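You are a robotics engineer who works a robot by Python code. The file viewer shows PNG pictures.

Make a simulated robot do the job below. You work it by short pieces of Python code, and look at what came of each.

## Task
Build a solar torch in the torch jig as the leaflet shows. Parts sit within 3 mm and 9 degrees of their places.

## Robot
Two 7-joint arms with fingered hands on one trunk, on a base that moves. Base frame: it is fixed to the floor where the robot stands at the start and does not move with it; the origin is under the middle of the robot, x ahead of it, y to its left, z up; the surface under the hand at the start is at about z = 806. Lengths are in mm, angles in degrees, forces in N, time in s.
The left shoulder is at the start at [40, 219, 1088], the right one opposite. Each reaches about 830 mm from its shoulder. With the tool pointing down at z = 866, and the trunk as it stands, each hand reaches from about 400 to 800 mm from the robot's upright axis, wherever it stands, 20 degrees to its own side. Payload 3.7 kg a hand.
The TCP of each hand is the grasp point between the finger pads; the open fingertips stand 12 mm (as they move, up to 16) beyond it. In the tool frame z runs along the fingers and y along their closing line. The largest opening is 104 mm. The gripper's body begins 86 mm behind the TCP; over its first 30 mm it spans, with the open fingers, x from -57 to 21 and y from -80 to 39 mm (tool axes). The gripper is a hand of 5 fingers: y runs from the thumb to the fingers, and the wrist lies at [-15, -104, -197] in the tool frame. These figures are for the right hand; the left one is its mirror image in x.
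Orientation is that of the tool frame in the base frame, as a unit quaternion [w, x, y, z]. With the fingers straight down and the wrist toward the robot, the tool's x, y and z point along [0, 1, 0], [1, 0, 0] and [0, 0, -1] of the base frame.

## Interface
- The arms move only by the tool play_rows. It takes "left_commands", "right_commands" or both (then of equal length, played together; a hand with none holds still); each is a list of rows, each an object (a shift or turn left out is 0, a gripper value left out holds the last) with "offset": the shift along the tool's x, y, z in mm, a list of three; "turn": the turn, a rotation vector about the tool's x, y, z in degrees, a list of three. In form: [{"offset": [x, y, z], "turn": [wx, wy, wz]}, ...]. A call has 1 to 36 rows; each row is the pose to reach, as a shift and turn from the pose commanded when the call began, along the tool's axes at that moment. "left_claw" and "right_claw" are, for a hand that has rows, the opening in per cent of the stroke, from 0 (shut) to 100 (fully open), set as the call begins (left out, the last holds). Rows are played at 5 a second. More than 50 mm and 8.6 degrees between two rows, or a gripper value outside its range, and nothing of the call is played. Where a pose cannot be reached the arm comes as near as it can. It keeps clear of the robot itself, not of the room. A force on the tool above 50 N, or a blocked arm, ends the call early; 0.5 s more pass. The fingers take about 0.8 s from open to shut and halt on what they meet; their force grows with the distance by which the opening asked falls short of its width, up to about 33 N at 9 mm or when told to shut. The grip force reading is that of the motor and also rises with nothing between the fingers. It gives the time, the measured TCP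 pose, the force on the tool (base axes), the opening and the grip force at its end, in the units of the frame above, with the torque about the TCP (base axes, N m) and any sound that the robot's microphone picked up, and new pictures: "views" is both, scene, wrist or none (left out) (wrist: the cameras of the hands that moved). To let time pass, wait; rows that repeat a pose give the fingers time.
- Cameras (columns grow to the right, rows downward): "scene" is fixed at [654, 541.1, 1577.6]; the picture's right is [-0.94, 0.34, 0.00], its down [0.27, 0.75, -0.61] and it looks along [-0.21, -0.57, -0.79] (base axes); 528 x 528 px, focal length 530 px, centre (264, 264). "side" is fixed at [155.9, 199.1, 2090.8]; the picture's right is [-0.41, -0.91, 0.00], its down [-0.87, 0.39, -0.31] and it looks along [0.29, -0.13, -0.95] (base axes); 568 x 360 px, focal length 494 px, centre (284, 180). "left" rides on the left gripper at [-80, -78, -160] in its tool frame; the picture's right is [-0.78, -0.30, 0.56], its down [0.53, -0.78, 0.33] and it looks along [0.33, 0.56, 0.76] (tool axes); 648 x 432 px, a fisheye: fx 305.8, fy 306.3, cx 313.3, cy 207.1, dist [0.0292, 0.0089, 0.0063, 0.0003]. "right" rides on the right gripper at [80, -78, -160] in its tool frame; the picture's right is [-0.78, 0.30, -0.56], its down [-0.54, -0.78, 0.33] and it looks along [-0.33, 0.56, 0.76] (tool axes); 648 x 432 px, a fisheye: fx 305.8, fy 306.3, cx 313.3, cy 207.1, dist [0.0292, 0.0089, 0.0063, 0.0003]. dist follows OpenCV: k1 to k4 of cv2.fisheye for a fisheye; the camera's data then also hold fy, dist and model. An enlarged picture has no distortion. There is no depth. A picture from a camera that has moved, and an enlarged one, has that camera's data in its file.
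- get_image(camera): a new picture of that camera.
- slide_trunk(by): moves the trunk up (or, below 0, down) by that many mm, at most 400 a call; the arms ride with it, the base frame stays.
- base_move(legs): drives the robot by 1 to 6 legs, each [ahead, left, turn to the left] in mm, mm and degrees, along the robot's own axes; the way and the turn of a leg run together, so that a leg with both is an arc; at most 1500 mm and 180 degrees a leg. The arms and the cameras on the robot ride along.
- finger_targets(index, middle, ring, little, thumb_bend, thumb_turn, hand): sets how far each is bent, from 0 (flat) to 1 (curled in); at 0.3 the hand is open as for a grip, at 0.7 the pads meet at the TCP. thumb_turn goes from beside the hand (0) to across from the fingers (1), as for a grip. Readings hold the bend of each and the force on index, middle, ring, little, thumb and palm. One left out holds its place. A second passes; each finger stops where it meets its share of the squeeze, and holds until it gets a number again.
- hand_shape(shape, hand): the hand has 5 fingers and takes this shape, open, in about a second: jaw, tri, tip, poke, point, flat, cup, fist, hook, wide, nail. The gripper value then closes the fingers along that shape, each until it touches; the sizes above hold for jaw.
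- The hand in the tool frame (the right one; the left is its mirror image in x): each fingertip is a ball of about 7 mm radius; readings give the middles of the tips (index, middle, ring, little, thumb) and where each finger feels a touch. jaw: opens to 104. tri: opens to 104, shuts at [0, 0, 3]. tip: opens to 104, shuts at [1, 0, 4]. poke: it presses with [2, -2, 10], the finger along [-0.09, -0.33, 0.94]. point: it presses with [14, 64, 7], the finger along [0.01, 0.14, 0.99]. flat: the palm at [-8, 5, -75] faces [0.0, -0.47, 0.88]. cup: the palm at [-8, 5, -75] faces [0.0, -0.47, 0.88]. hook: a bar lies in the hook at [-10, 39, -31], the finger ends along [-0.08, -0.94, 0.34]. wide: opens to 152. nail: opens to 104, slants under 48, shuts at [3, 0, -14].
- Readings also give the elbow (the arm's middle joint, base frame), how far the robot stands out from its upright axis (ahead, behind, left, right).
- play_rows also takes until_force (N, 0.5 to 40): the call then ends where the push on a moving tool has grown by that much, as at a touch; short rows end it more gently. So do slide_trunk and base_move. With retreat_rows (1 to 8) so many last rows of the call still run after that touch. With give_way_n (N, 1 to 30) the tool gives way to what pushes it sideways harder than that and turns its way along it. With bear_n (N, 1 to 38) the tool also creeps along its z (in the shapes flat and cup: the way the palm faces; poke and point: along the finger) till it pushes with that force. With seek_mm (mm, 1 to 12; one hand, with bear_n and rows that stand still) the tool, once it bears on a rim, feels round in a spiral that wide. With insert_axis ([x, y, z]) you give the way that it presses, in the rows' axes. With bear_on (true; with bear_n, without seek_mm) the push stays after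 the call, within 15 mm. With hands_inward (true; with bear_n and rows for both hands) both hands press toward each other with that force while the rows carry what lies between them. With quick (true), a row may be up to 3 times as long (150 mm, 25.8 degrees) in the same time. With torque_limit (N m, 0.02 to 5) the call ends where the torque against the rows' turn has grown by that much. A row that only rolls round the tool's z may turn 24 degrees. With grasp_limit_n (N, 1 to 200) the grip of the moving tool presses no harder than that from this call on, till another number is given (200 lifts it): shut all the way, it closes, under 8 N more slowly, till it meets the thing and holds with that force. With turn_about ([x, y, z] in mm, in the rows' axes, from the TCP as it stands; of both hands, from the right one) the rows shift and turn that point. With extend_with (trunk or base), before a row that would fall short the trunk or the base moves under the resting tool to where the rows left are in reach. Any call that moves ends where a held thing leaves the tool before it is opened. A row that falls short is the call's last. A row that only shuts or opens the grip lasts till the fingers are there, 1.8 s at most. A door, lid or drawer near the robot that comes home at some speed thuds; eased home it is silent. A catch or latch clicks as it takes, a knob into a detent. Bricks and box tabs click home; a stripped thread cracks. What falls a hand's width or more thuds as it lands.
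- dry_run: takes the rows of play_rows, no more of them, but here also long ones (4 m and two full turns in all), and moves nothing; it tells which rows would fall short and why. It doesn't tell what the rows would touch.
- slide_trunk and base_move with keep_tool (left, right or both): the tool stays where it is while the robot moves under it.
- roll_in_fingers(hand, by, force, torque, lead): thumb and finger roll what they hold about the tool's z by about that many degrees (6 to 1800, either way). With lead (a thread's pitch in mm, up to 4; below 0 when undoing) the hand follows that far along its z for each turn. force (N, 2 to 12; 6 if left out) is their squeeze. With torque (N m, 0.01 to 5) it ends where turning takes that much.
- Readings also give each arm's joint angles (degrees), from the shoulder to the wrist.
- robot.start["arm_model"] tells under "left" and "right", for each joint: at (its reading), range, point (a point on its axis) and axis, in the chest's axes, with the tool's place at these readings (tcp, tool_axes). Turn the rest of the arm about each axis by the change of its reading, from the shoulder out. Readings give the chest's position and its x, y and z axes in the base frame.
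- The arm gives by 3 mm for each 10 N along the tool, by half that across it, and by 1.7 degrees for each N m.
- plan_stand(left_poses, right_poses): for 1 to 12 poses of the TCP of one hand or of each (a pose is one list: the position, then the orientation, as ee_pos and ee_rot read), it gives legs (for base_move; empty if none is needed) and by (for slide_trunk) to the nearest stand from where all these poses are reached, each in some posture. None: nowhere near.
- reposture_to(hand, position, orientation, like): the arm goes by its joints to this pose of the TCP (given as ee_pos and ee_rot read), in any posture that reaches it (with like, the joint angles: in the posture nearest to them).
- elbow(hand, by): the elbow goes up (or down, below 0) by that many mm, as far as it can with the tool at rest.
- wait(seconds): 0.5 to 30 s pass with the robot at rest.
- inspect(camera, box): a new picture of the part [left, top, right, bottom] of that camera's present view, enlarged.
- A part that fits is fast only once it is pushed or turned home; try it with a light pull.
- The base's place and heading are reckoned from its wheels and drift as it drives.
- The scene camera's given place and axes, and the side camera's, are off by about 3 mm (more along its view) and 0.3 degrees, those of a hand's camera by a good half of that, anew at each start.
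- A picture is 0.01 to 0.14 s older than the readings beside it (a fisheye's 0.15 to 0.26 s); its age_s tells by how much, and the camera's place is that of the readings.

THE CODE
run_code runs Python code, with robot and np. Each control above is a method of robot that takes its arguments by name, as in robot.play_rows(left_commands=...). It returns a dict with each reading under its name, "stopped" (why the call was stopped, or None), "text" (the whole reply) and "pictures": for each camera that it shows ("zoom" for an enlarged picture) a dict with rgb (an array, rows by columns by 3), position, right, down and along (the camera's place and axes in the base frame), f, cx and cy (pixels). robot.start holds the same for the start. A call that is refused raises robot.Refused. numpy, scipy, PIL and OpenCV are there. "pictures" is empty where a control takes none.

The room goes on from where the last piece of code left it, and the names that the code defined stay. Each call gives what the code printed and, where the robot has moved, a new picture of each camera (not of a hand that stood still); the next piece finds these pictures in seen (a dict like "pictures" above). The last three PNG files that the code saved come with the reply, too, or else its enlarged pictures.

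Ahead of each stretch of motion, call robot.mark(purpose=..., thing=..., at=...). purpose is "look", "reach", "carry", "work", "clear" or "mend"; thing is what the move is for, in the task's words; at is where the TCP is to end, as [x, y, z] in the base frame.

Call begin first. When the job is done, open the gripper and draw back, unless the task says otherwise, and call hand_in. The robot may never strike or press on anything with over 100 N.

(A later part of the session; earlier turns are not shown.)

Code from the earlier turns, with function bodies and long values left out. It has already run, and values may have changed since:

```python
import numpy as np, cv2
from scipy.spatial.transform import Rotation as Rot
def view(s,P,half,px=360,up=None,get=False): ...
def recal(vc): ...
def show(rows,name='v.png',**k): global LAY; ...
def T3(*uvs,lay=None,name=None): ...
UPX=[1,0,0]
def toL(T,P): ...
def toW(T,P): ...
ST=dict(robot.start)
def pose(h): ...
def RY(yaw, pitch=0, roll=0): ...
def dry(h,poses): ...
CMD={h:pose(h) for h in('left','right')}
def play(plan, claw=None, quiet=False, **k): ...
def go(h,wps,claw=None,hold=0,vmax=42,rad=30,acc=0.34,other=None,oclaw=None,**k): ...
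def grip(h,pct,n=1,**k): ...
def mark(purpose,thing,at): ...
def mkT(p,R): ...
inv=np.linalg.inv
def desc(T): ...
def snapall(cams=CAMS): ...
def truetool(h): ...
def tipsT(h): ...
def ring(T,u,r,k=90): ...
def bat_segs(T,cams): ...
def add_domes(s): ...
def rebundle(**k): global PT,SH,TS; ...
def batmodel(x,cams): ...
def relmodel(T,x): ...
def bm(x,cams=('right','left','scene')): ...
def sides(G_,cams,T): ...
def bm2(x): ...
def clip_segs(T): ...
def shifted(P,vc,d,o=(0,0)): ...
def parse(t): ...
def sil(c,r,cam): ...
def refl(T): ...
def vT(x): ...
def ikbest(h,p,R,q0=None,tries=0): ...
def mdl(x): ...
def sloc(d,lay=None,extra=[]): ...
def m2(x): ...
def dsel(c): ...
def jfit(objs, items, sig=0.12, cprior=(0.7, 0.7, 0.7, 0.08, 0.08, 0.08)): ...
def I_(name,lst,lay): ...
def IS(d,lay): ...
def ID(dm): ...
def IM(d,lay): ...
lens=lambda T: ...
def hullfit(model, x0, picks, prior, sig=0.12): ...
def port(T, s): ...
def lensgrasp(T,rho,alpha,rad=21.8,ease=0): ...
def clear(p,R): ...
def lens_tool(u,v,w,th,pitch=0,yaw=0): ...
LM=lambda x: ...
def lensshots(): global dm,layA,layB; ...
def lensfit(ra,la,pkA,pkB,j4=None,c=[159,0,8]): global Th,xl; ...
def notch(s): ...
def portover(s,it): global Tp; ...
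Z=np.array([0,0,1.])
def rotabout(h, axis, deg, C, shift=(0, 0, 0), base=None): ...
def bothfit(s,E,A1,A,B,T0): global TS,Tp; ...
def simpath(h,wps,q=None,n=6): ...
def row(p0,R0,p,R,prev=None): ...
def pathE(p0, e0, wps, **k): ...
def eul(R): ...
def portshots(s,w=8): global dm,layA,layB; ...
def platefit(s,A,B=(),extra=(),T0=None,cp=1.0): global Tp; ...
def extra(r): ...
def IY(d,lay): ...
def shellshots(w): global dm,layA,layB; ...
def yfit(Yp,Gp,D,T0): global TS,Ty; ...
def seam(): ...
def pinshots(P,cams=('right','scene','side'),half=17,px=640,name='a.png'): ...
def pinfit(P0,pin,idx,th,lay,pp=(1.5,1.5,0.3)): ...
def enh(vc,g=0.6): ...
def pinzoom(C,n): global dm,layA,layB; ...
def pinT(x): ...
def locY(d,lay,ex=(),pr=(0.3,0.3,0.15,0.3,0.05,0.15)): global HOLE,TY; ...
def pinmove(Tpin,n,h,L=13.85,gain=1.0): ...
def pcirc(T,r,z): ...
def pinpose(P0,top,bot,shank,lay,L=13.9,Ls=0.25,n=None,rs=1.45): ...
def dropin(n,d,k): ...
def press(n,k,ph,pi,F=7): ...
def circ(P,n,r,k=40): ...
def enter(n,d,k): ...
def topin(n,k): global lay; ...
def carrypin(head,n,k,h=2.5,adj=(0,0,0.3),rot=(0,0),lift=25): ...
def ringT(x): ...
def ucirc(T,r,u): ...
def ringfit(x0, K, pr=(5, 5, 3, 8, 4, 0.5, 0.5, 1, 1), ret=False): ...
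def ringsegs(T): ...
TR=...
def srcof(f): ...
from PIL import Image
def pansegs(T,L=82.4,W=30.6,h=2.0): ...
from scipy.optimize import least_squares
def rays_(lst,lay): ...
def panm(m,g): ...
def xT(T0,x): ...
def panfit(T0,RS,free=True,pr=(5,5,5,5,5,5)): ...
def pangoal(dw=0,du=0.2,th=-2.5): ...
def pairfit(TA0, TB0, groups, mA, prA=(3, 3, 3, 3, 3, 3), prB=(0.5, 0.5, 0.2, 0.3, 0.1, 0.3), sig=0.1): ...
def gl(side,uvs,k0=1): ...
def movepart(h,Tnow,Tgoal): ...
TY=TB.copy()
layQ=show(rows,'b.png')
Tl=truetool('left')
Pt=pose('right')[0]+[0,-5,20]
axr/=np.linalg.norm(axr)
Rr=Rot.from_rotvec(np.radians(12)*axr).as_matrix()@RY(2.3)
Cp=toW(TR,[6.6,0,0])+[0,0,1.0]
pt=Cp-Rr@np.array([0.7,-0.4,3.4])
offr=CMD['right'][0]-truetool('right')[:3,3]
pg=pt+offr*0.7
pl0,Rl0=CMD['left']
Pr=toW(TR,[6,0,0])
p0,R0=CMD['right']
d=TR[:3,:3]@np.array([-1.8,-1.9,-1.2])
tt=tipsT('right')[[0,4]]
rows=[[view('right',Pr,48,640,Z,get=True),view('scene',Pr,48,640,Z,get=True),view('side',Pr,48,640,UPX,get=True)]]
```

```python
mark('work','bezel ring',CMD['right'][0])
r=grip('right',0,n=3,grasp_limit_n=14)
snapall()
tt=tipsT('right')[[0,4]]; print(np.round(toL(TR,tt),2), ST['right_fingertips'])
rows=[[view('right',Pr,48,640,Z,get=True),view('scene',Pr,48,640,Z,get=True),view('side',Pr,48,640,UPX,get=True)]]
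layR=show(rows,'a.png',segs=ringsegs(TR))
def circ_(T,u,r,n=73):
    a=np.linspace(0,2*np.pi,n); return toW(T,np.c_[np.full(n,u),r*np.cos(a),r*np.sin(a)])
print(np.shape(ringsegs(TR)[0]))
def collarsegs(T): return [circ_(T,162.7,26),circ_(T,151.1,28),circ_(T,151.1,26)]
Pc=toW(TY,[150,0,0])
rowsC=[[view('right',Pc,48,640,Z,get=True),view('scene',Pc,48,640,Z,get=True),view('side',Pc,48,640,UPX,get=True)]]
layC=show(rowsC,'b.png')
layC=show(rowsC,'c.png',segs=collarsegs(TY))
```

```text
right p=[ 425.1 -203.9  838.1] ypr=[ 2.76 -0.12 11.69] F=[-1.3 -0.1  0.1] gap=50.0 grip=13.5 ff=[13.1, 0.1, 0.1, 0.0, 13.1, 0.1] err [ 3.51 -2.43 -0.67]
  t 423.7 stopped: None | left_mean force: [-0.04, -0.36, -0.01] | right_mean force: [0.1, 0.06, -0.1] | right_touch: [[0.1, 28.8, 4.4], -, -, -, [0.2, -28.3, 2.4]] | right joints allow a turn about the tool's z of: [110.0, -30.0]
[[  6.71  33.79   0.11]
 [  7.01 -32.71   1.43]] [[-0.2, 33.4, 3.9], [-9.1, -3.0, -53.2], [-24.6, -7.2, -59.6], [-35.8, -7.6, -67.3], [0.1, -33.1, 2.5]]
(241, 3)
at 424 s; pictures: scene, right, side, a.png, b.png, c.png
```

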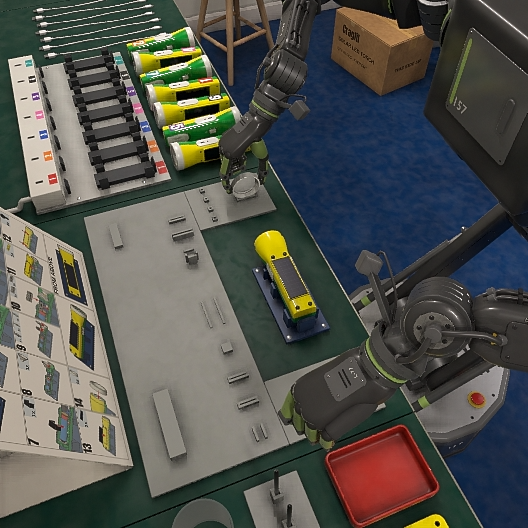

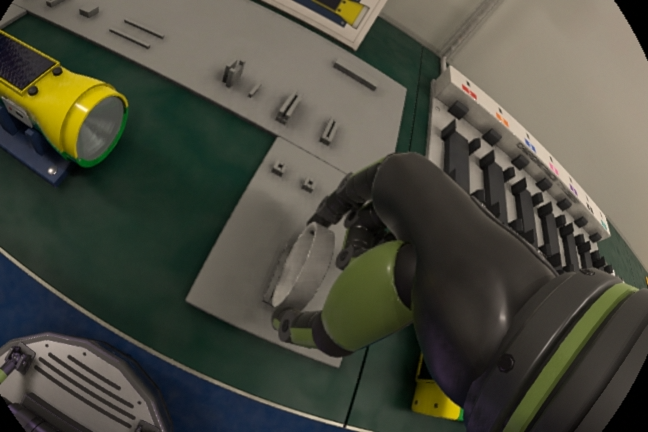

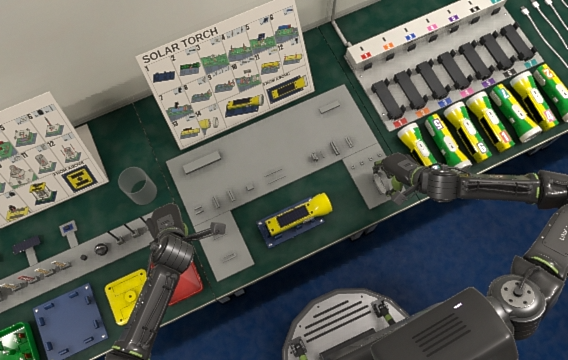

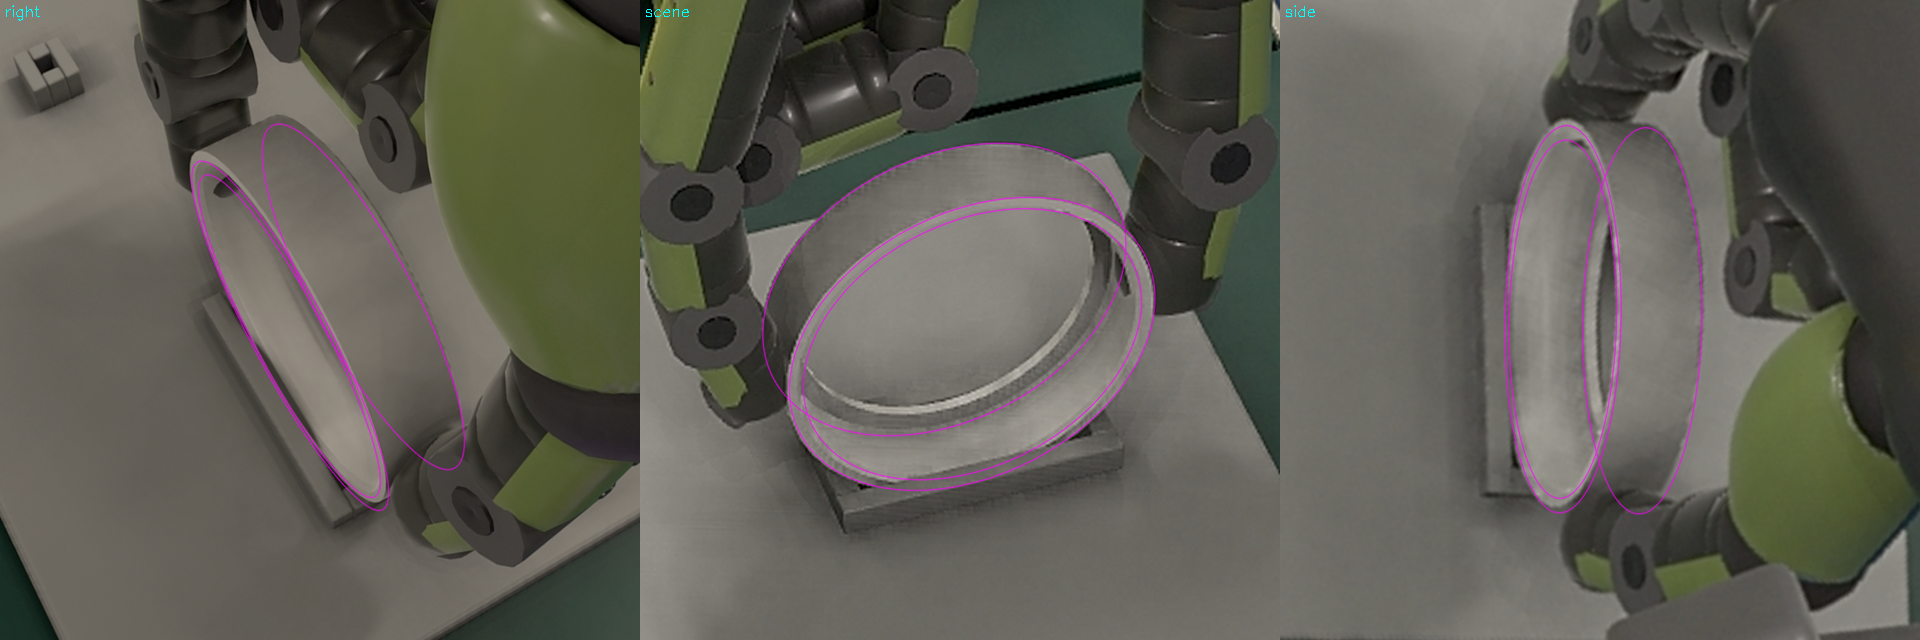

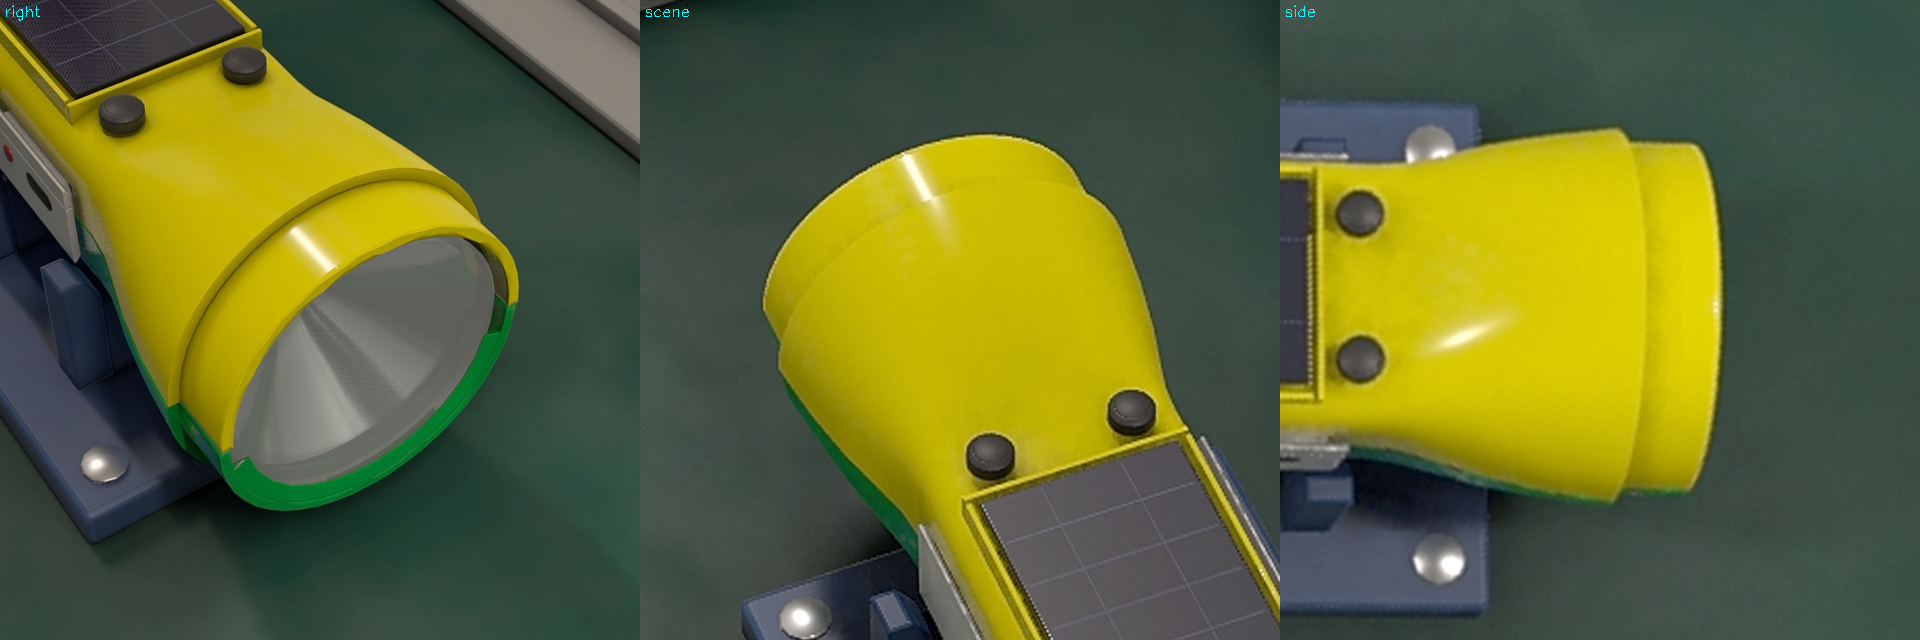

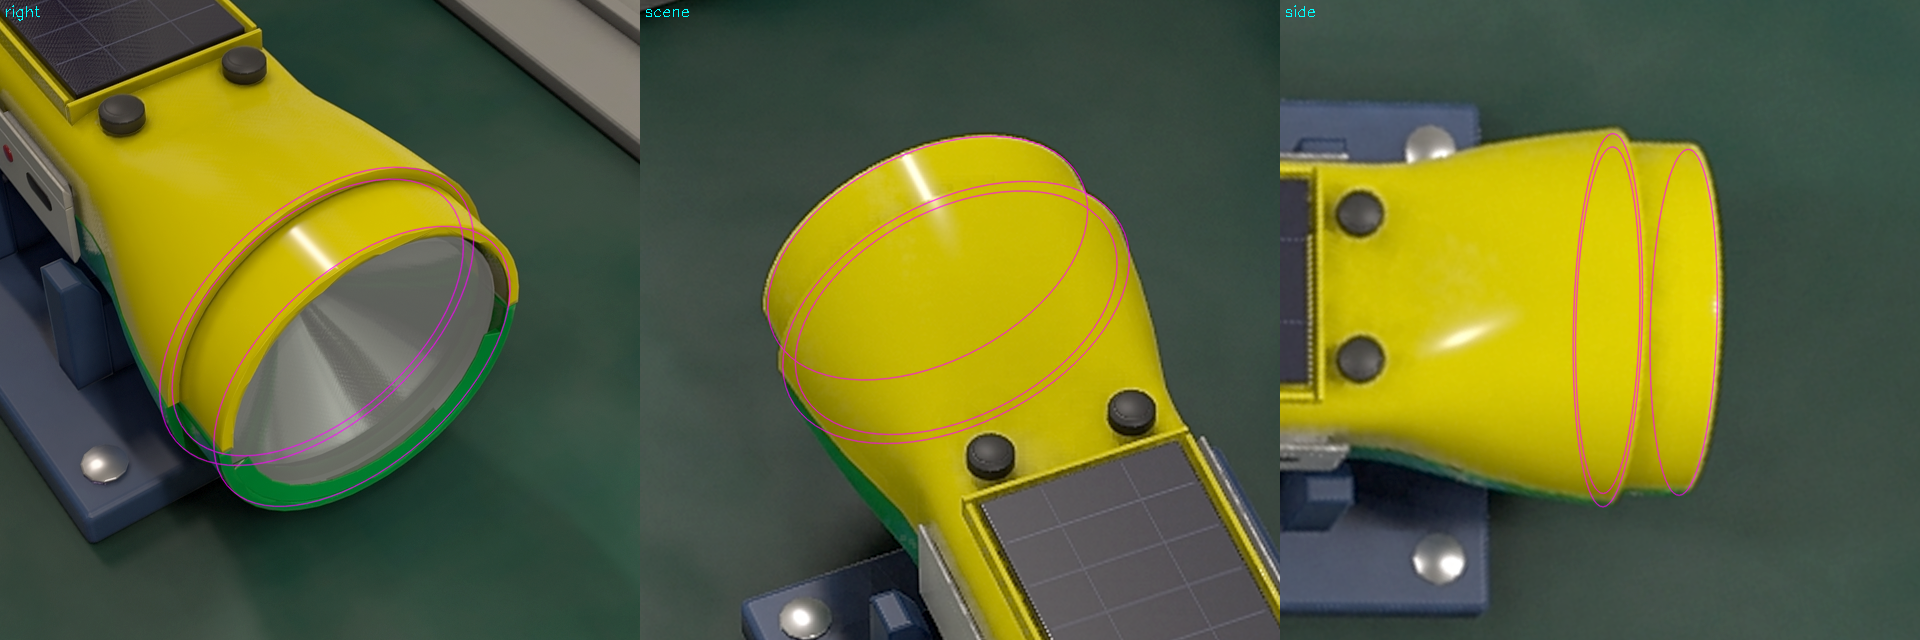

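```python
TY=xT(TY,[0.3,0.0,0,0,0,0.27]); print(desc(TY))
# the torch lies level in the jig: drop the small tilt that the panel fit put in
yawY=np.degrees(np.arctan2(TY[1,0],TY[0,0])); Pc=toW(TY,[162.7,0,0]); print(Pc,yawY)
TC=mkT(np.r_[Pc[:2],843.2],Rot.from_euler('z',yawY,degrees=True).as_matrix())   # collar front centre
TinR=inv(truetool('right'))@xT(TR,[0,1.2,0,0,0,0])
Tg=xT(TC,[5.5,0,0,0,0,0])
pg,Rg=movepart('right',truetool('right')@TinR,Tg); print(pg,eul(Rg))
p0,R0=CMD['right']
wps=[(p0+[0,0,16],R0,8),(np.array([pg[0],pg[1]-45,p0[2]+16]),Rg),(pg+[0,-14,0],Rg),(pg,Rg,8)]
print(dry('right',[(w[0],w[1]) for w in wps]))
mark('carry','bezel ring',pg)
go('right',wps,hold=2,vmax=32,rad=12,grasp_limit_n=10)
snapall()
TRn=truetool('right')@TinR; print(desc(inv(TC)@TRn))
Pc=toW(TC,[3,0,0])
rowsC=[[view('right',Pc,44,640,Z,get=True),view('scene',Pc,44,640,Z,get=True),view('side',Pc,44,640,UPX,get=True)]]
layC=show(rowsC,'b.png')
layC=show(rowsC,'c.png',segs=[circ_(TC,0,26),circ_(TC,-11.6,28)]+ringsegs(TRn))
```

```text
p=[431.9  117.08 843.04] rot=[  0.43  -0.29 -89.05]
[434.58 -45.6  842.8 ] -89.05409253817139
[430.54 -55.93 847.16] [ 0.84  0.02 12.22]
every row is in reach
right fingertips at the last pose, as now bent (base frame): [[463.0, -54.0, 843.0], [427.0, -76.0, 897.0], [423.0, -93.0, 901.0], [424.0, -105.0, 905.0], [397.0, -55.0, 845.0]]
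right p=[430.6 -56.4 847. ] ypr=[ 0.9   0.07 12.17] F=[ 0.4 -0.4  0.2] gap=50.5 grip=10.3 ff=[10.0, 0.0, 0.1, 0.0, 9.9, 0.1] err [ 0.06 -0.47 -0.16]
  t 426.2 stopped: None | left_mean force: [-0.03, 0.39, 0.02] | right_mean force: [0.22, -0.04, -0.38] | right_touch: [[0.5, 28.8, 3.7], -, -, -, [0.5, -27.3, 2.8]] | right joints allow a turn about the tool's z of: [90.0, -60.0]
p=[ 3.61 -2.71 -0.09] rot=[-0.12  0.31 -0.29]
at 426 s; pictures: scene, right, side, b.png, c.png
```

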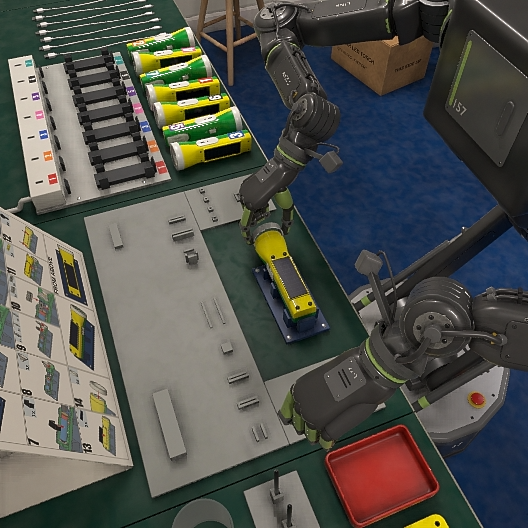

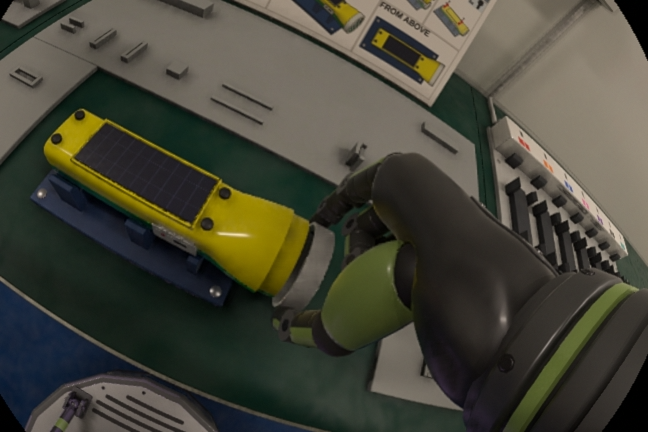

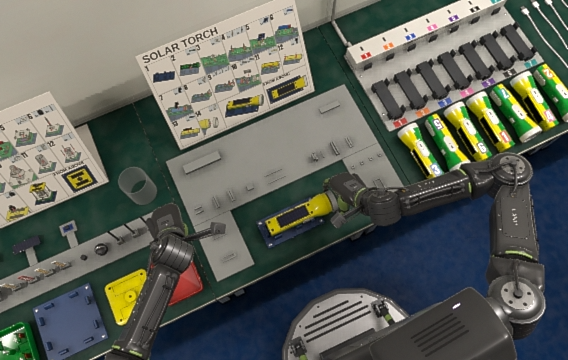

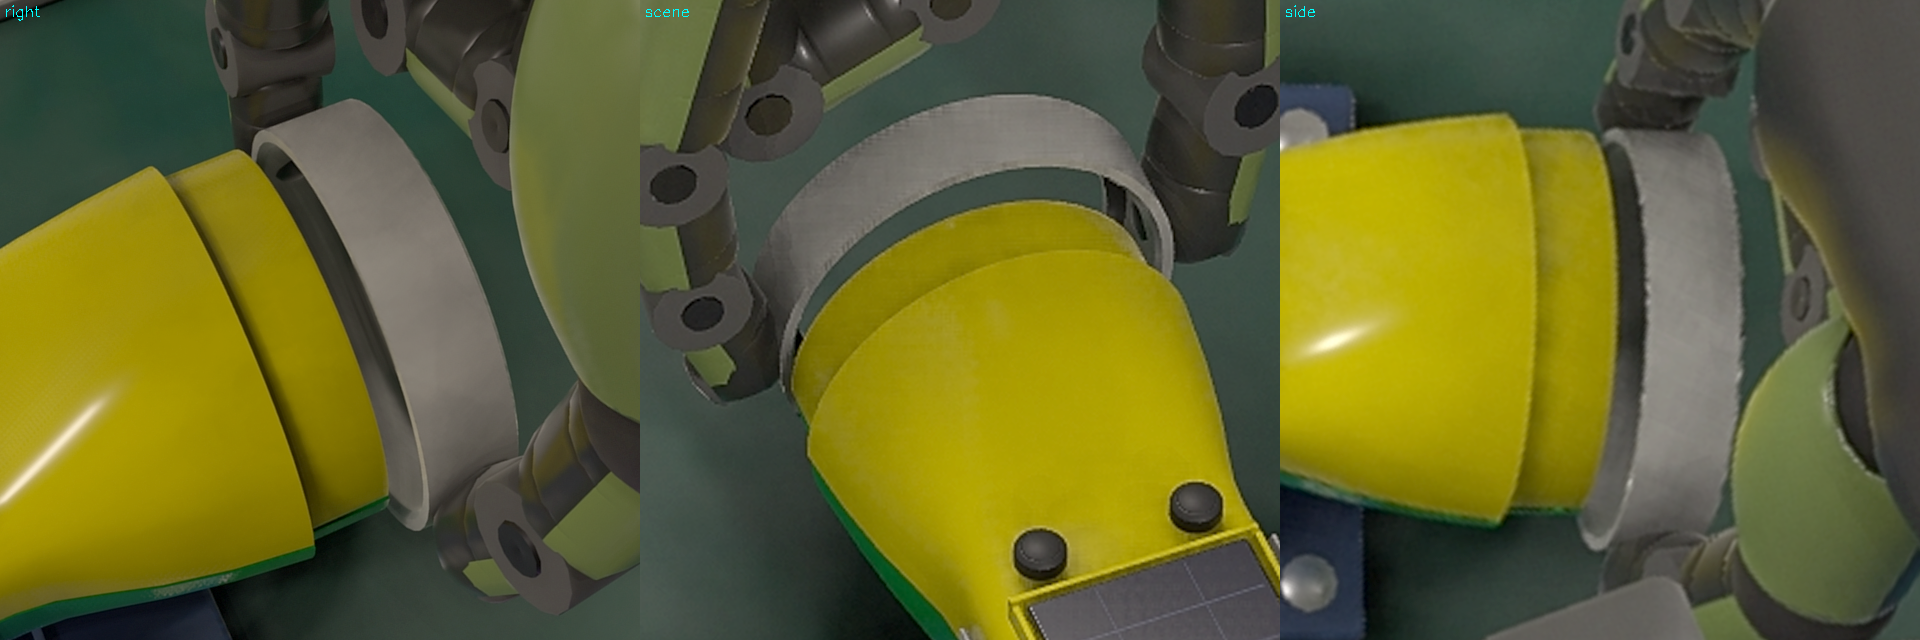

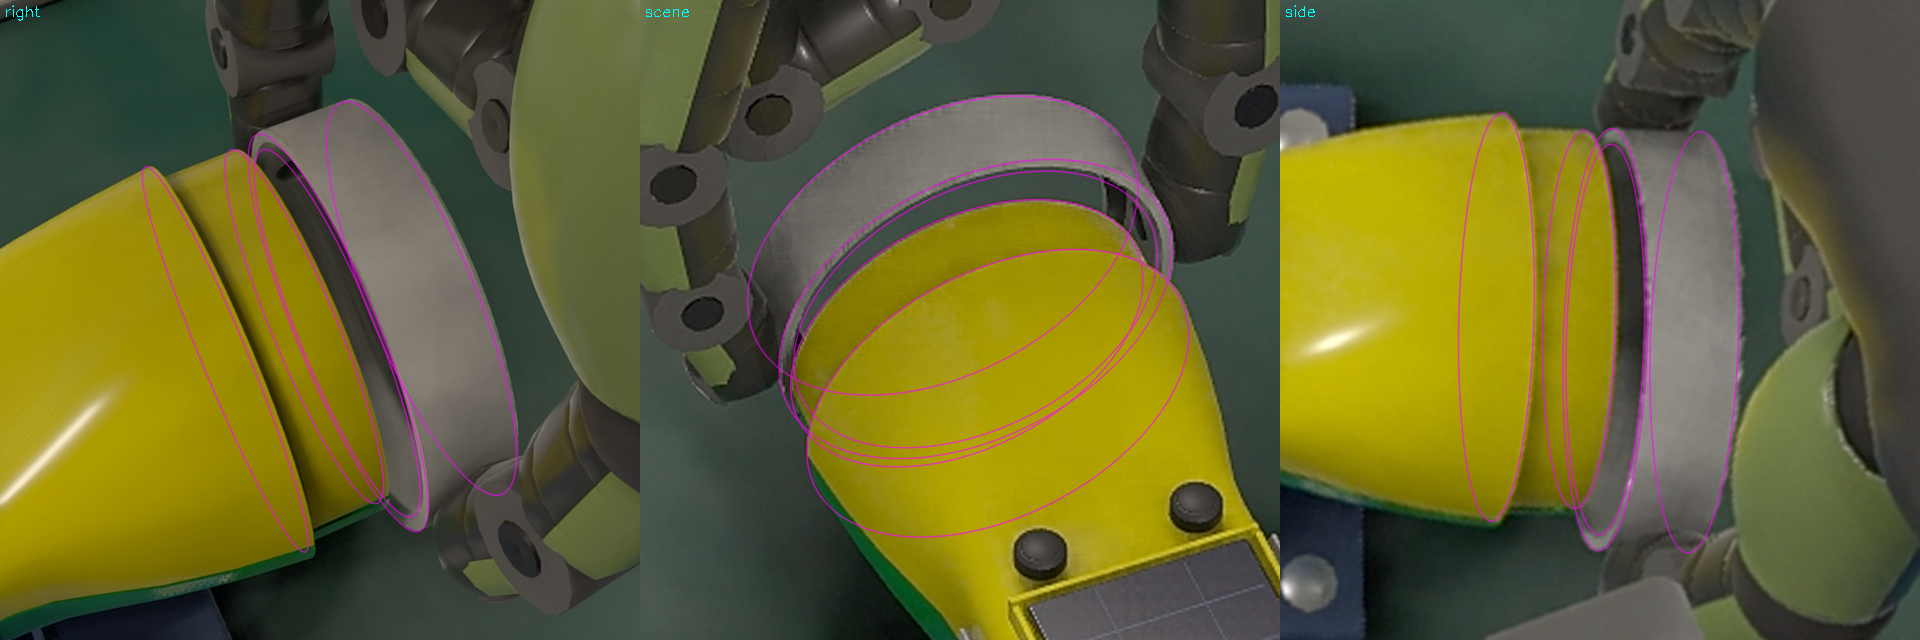

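```python
from scipy.ndimage import map_coordinates, gaussian_filter
import cv2
def prj(vc,P):
    d=np.asarray(P)-np.array(vc['position']); z=d@np.array(vc['along'])
    return np.stack([vc['cx']+vc['f']*(d@np.array(vc['right']))/z, vc['cy']+vc['f']*(d@np.array(vc['down']))/z],-1)
def cpt(T,u,r,a): return toW(T,np.c_[np.full(len(a),u),r*np.cos(a),r*np.sin(a)])
def edges_(vc,T,u,r,a0,a1,n=22,w=9,thr=2.0):
    a=np.radians(np.linspace(a0,a1,n)); q=prj(vc,cpt(T,u,r,a)); t=prj(vc,cpt(T,u,r,a+0.01))-prj(vc,cpt(T,u,r,a-0.01)); t/=np.linalg.norm(t,axis=1)[:,None]; nn=np.c_[t[:,1],-t[:,0]]
    im=gaussian_filter(vc['rgb'].astype(float),(1,1,0)); s=np.arange(-w,w+0.01,0.25); out=[]
    for ai,qi,ti,ni in zip(a,q,t,nn):
        pr=0
        for k in (-3,-1.5,0,1.5,3):
            xy=qi+k*ti+s[:,None]*ni; pr=pr+np.stack([map_coordinates(im[...,c],[xy[:,1]-0.5,xy[:,0]-0.5],order=1) for c in range(3)],1)/5
        gq=np.linalg.norm(np.gradient(pr,0.25,axis=0),axis=1); i=gq.argmax()
        if gq[i]>thr and 2<i<len(s)-3: out.append((ai,qi+s[i]*ni,ni))
    return out
def rimfit(TCo,TRi,vs,spec,w=9,campr=(0.7,0.05,0.05),name='a.png'):
    dims0=dict(rc=26.0,rs=28.0,us=-11.6,ro=28.7,ri=26.7,W=12.5); keys=list(dims0); dpr=np.array([0.2,0.3,0.3,0.2,0.2,0.2])
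    def geo(kind,D): return {'cf':(0,0,D['rc']),'sh':(0,D['us'],D['rs']),'fo':(1,D['W'],D['ro']),'ri':(1,0,D['ri']),'ro':(1,0,D['ro'])}[kind]
    E=[]
    for vi,kind,a0,a1 in spec:
        o,u,r=geo(kind,dims0); e=edges_(vs[vi],[TCo,TRi][o],u,r,a0,a1,w=w)
        if e: E.append((vi,kind,np.array([x[0] for x in e]),np.array([x[1] for x in e]),np.array([x[2] for x in e])))
    def parts(x): return xT(TCo,np.r_[x[:3],0,x[3:5]]),xT(TRi,np.r_[x[5:8],0,x[8:10]]),{k:dims0[k]+x[10+i] for i,k in enumerate(keys)}
    pri=np.r_[1,1,0.4,0.2,0.3, 3,3,3,3,3, dpr, np.repeat(campr,3)]
    def f(x):
        A,B,D=parts(x); r=[]
        for vi,kind,a,q,nn in E:
            o,u,rr=geo(kind,D); r+=list(((prj(vs[vi],cpt([A,B][o],u,rr,a)+x[16+3*vi:19+3*vi])-q)*nn).sum(1)/1.5)
        return np.r_[r,x/pri]
    s=least_squares(f,np.zeros(len(pri)),loss='soft_l1'); A,B,D=parts(s.x)
    cov=np.linalg.pinv(s.jac.T@s.jac); J=np.zeros((3,len(pri))); J[:,5:8]=np.eye(3); J[:,:3]=-np.eye(3)
    print('rms px',np.round(np.sqrt(np.mean((s.fun[:-len(pri)]*1.5)**2)),2),{k:round(v,2) for k,v in D.items()},'cams',np.round(s.x[16:],2),'sd rel',np.round(np.sqrt(np.diag(J@cov@J.T)),2))
    print('ring in collar',desc(inv(A)@B)); print('collar',desc(A))
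    ims=[v['rgb'].astype(np.uint8).copy() for v in vs]
    for vi,kind,a,q,nn in E:
        o,u,rr=geo(kind,D); c=prj(vs[vi],cpt([A,B][o],u,rr,np.linspace(a.min(),a.max(),60))+s.x[16+3*vi:19+3*vi])
        cv2.polylines(ims[vi],[np.round((c-0.5)*16).astype(np.int32)],False,(255,0,255),1,cv2.LINE_AA,4)
        for p_ in q: cv2.circle(ims[vi],tuple(np.round(p_-0.5).astype(int)),2,(0,255,255),-1)
    Image.fromarray(np.hstack(ims)).save(name)
    return A,B,D,s.x[16:19]
vs=[recal(v) if 'rgb' in recal(v) else dict(recal(v),rgb=v['rgb']) for v in rowsC[0]]
print(np.abs(prj(vs[0],Pc)))
spec=[(0,'cf',50,175),(0,'sh',45,175),(0,'fo',35,150),(0,'ri',50,170),(0,'ro',185,215),
      (1,'cf',-20,135),(1,'fo',15,140),(1,'ri',10,160),(1,'ro',175,190),(1,'sh',-25,0),
      (2,'cf',20,175),(2,'fo',10,120),(2,'ri',25,150),(2,'ro',185,215),(2,'sh',0,30),(2,'sh',165,185)]
TCn,TRf,DR,tc=rimfit(TC,TRn,vs,spec)
```

```text
[320. 320.]
rms px 1.32 {'rc': np.float64(25.78), 'rs': np.float64(28.17), 'us': np.float64(-11.61), 'ro': np.float64(28.88), 'ri': np.float64(27.26), 'W': np.float64(12.72)} cams [ 0.07 -0.38  0.09 -0.08  0.04 -0.02  0.07 -0.04  0.02] sd rel [0.1  0.11 0.21]
ring in collar p=[ 3.42 -2.7   0.16] rot=[-0.12  0.66 -0.98]
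collar p=[434.39 -45.7  843.26] rot=[  0.07   0.08 -88.83]
at 426 s; pictures: a.png
```

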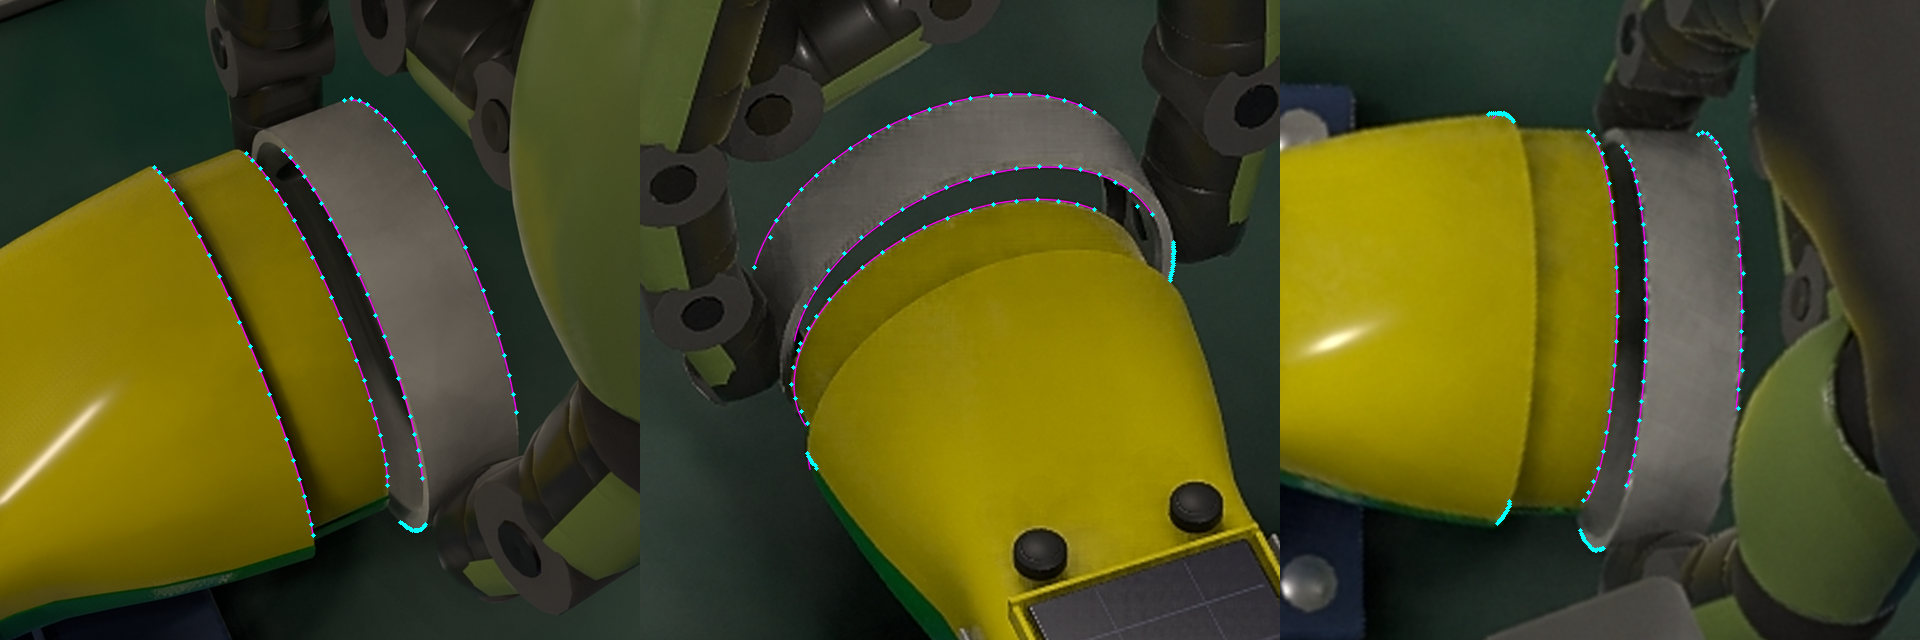

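```python
TC=TCn.copy(); TinR=inv(truetool('right'))@TRf
Tg=xT(TC,[1.4,0,0.05,0,0.3,-0.2])
pg,Rg=movepart('right',TRf,Tg); p0,R0=CMD['right']; print(pg-p0,eul(Rg))
mark('carry','bezel ring',pg)
r=play({'right':[(np.array([pg[0],(p0[1]*2+pg[1])/3,pg[2]]),Rg),(pg,Rg),(pg,Rg),(pg,Rg)]})
def ringlook(u=3,name='a.png',sp=None,w=9):
    global vs,rowsC
    snapall(); TRn=truetool('right')@TinR; print('pred',desc(inv(TC)@TRn))
    Pc=toW(TC,[u,0,0])
    rowsC=[[view('right',Pc,44,640,Z,get=True),view('scene',Pc,44,640,Z,get=True),view('side',Pc,44,640,UPX,get=True)]]
    vs=[recal(v) if 'rgb' in recal(v) else dict(recal(v),rgb=v['rgb']) for v in rowsC[0]]
    show(rowsC,'b.png')
    return rimfit(TC,TRn,vs,sp or spec,name=name,w=w)
TCn,TRf,DR,tc=ringlook(w=6)
```

```text
[ 2.76  2.09 -0.06] [ 1.62 -0.1  11.87]
right p=[435.3 -52.9 846.1] ypr=[ 1.82  0.3  11.7 ] F=[0.6 0.1 0.2] gap=50.5 grip=10.1 ff=[9.9, 0.0, 0.0, 0.1, 9.9, 0.1] err [ 2.01  0.94 -1.  ]
  t 427.0 stopped: None | left_mean force: [-0.29, 0.44, -0.25] | right_mean force: [-0.21, 0.22, -0.06] | right_touch: [[-0.1, 29.0, 4.1], -, -, -, [0.1, -28.8, 3.1]] | right joints allow a turn about the tool's z of: [90.0, -60.0]
pred p=[ 0.95  0.7  -1.03] rot=[-0.4   0.18 -0.07]
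rms px 1.34 {'rc': np.float64(25.89), 'rs': np.float64(28.08), 'us': np.float64(-11.43), 'ro': np.float64(28.92), 'ri': np.float64(26.69), 'W': np.float64(12.45)} cams [ 0.35  0.26  0.83 -0.05  0.04 -0.02  0.05 -0.05  0.02] sd rel [0.11 0.12 0.24]
ring in collar p=[ 1.86  0.42 -1.59] rot=[-0.4   0.   -0.13]
collar p=[434.35 -45.56 843.32] rot=[  0.1    0.11 -88.98]
at 427 s; pictures: scene, side, b.png, a.png
```

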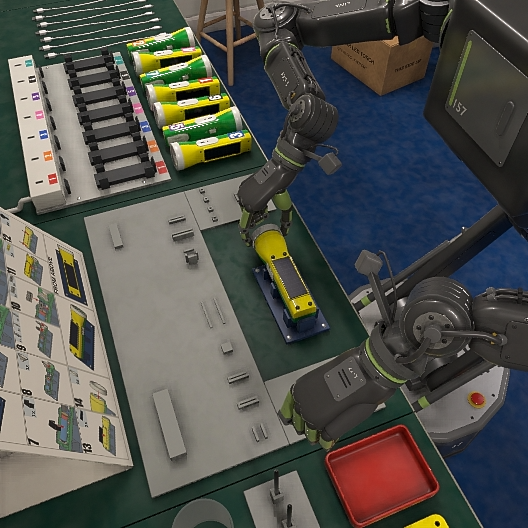

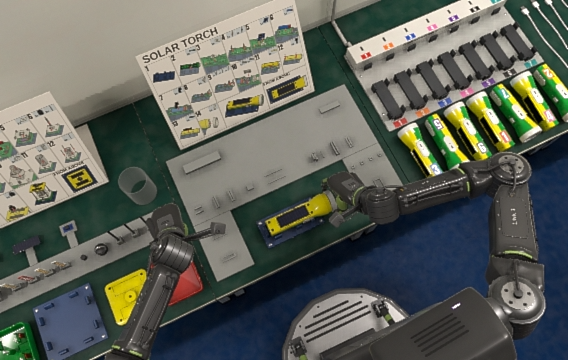

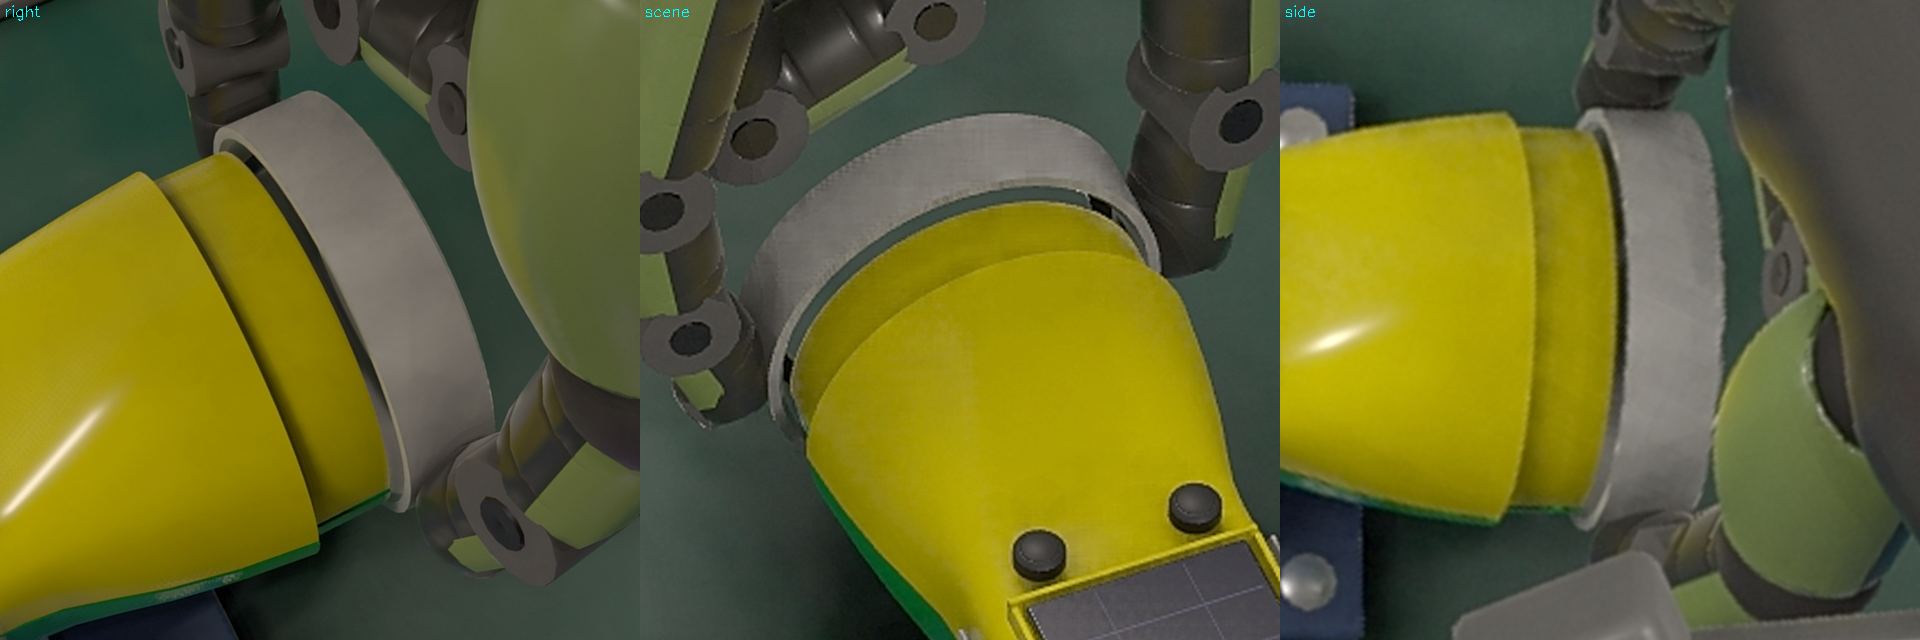

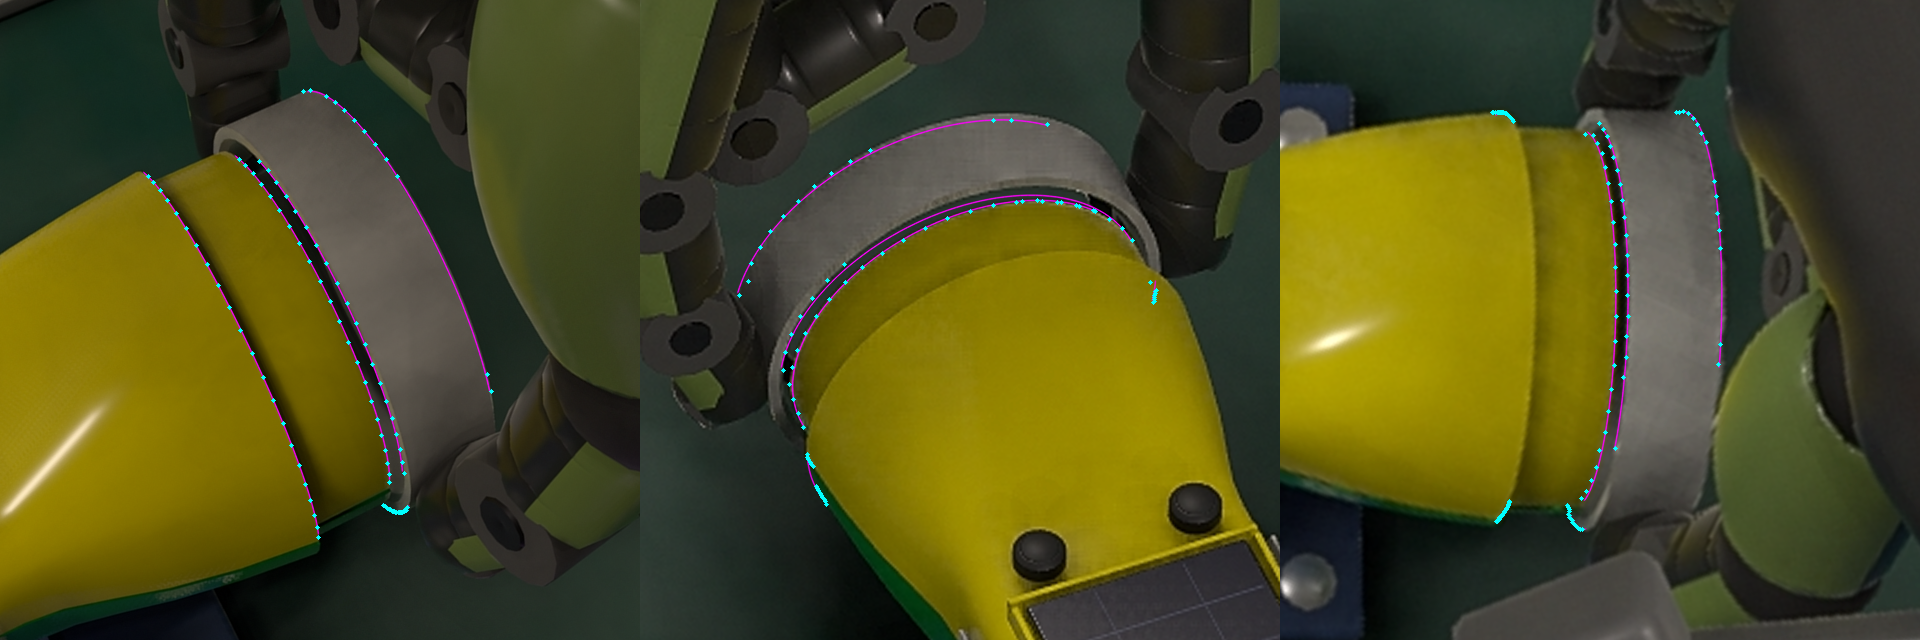

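```python
spec2=[(0,'cf',50,175),(0,'sh',45,175),(0,'fo',35,150),(0,'ri',50,170),(0,'ro',185,205),
      (1,'cf',-10,125),(1,'fo',15,140),(1,'ri',10,140),(1,'ro',145,165),(1,'ro',-15,10),(1,'sh',-15,0),
      (2,'cf',20,175),(2,'fo',10,120),(2,'ri',25,150),(2,'ro',185,205),(2,'sh',0,30),(2,'sh',165,185)]
A,B,DR,tc=rimfit(TC,xT(TC,[1.4,0.3,0.3,0,0.3,-0.2]),vs,spec2,w=6)
A,B,DR,tc=rimfit(A,B,vs,spec2,w=5)
```

```text
rms px 0.9 {'rc': np.float64(25.91), 'rs': np.float64(28.12), 'us': np.float64(-11.5), 'ro': np.float64(28.97), 'ri': np.float64(27.22), 'W': np.float64(12.61)} cams [ 0.67  0.1  -0.17 -0.07  0.06 -0.02  0.06 -0.06  0.02] sd rel [0.11 0.1  0.18]
ring in collar p=[1.29 0.05 0.01] rot=[0.   0.18 0.38]
collar p=[434.34 -45.63 843.16] rot=[  0.15   0.15 -89.02]
rms px 0.94 {'rc': np.float64(25.94), 'rs': np.float64(28.12), 'us': np.float64(-11.48), 'ro': np.float64(28.98), 'ri': np.float64(27.24), 'W': np.float64(12.62)} cams [ 0.69  0.11 -0.16 -0.08  0.05 -0.02  0.06 -0.06  0.02] sd rel [0.11 0.1  0.18]
ring in collar p=[1.3  0.1  0.03] rot=[0.   0.11 0.48]
collar p=[434.29 -45.63 843.12] rot=[  0.15   0.16 -89.1 ]
at 427 s; pictures: a.png
```

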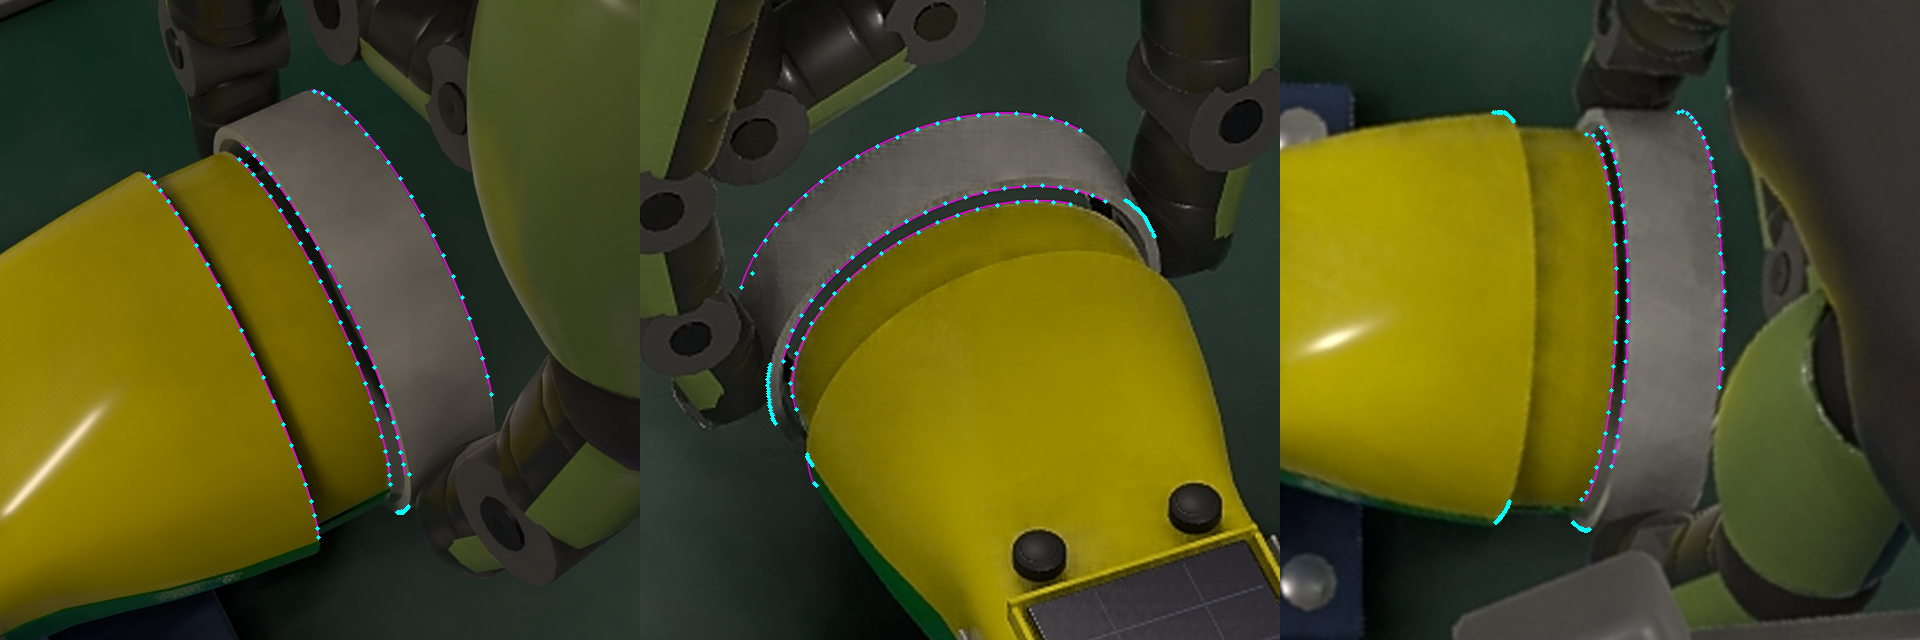

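```python
TC=A.copy(); TinR=inv(truetool('right'))@B
p0,R0=CMD['right']; ax=-TC[:3,0].copy(); ax[2]=0
mark('work','bezel ring',p0+ax*14)
r=play({'right':[(p0+ax*s,R0) for s in (1.5,3.5,6,8.5,11,12.5,14,15.5,17,18)]},until_force=9)
print([l for l in r['text'].split('\n') if 'heard' in l], ST['right_fingertips'])
snapall(); TRn=truetool('right')@TinR; print('pred',desc(inv(TC)@TRn))
Pc=toW(TC,[-3,0,0])
rowsC=[[view('right',Pc,44,640,Z,get=True),view('scene',Pc,44,640,Z,get=True),view('side',Pc,44,640,UPX,get=True)]]
layC=show(rowsC,'b.png')
```

```text
right p=[433.8 -39.8 845.1] ypr=[ 1.74  0.31 11.53] F=[ 1.  -3.5  0.7] gap=49.9 grip=9.7 ff=[10.2, 0.0, 0.1, 0.1, 10.0, 0.0] err [ 0.79 -3.95 -2.  ]
  t 429.5 stopped: None | right_touch: [[0.0, 29.2, 3.8], -, -, -, [-0.6, -27.5, 2.3]] | right joints allow a turn about the tool's z of: [90.0, -60.0] | heard: snap
['heard: snap'] [[-0.2, 33.4, 3.9], [-9.0, -2.2, -59.3], [-24.8, -4.8, -65.8], [-36.9, -5.6, -70.3], [-0.9, -33.7, 3.0]]
pred p=[-12.73  -0.44  -0.22] rot=[-0.02 -0.08  0.37]
at 430 s; pictures: scene, right, side, b.png
```

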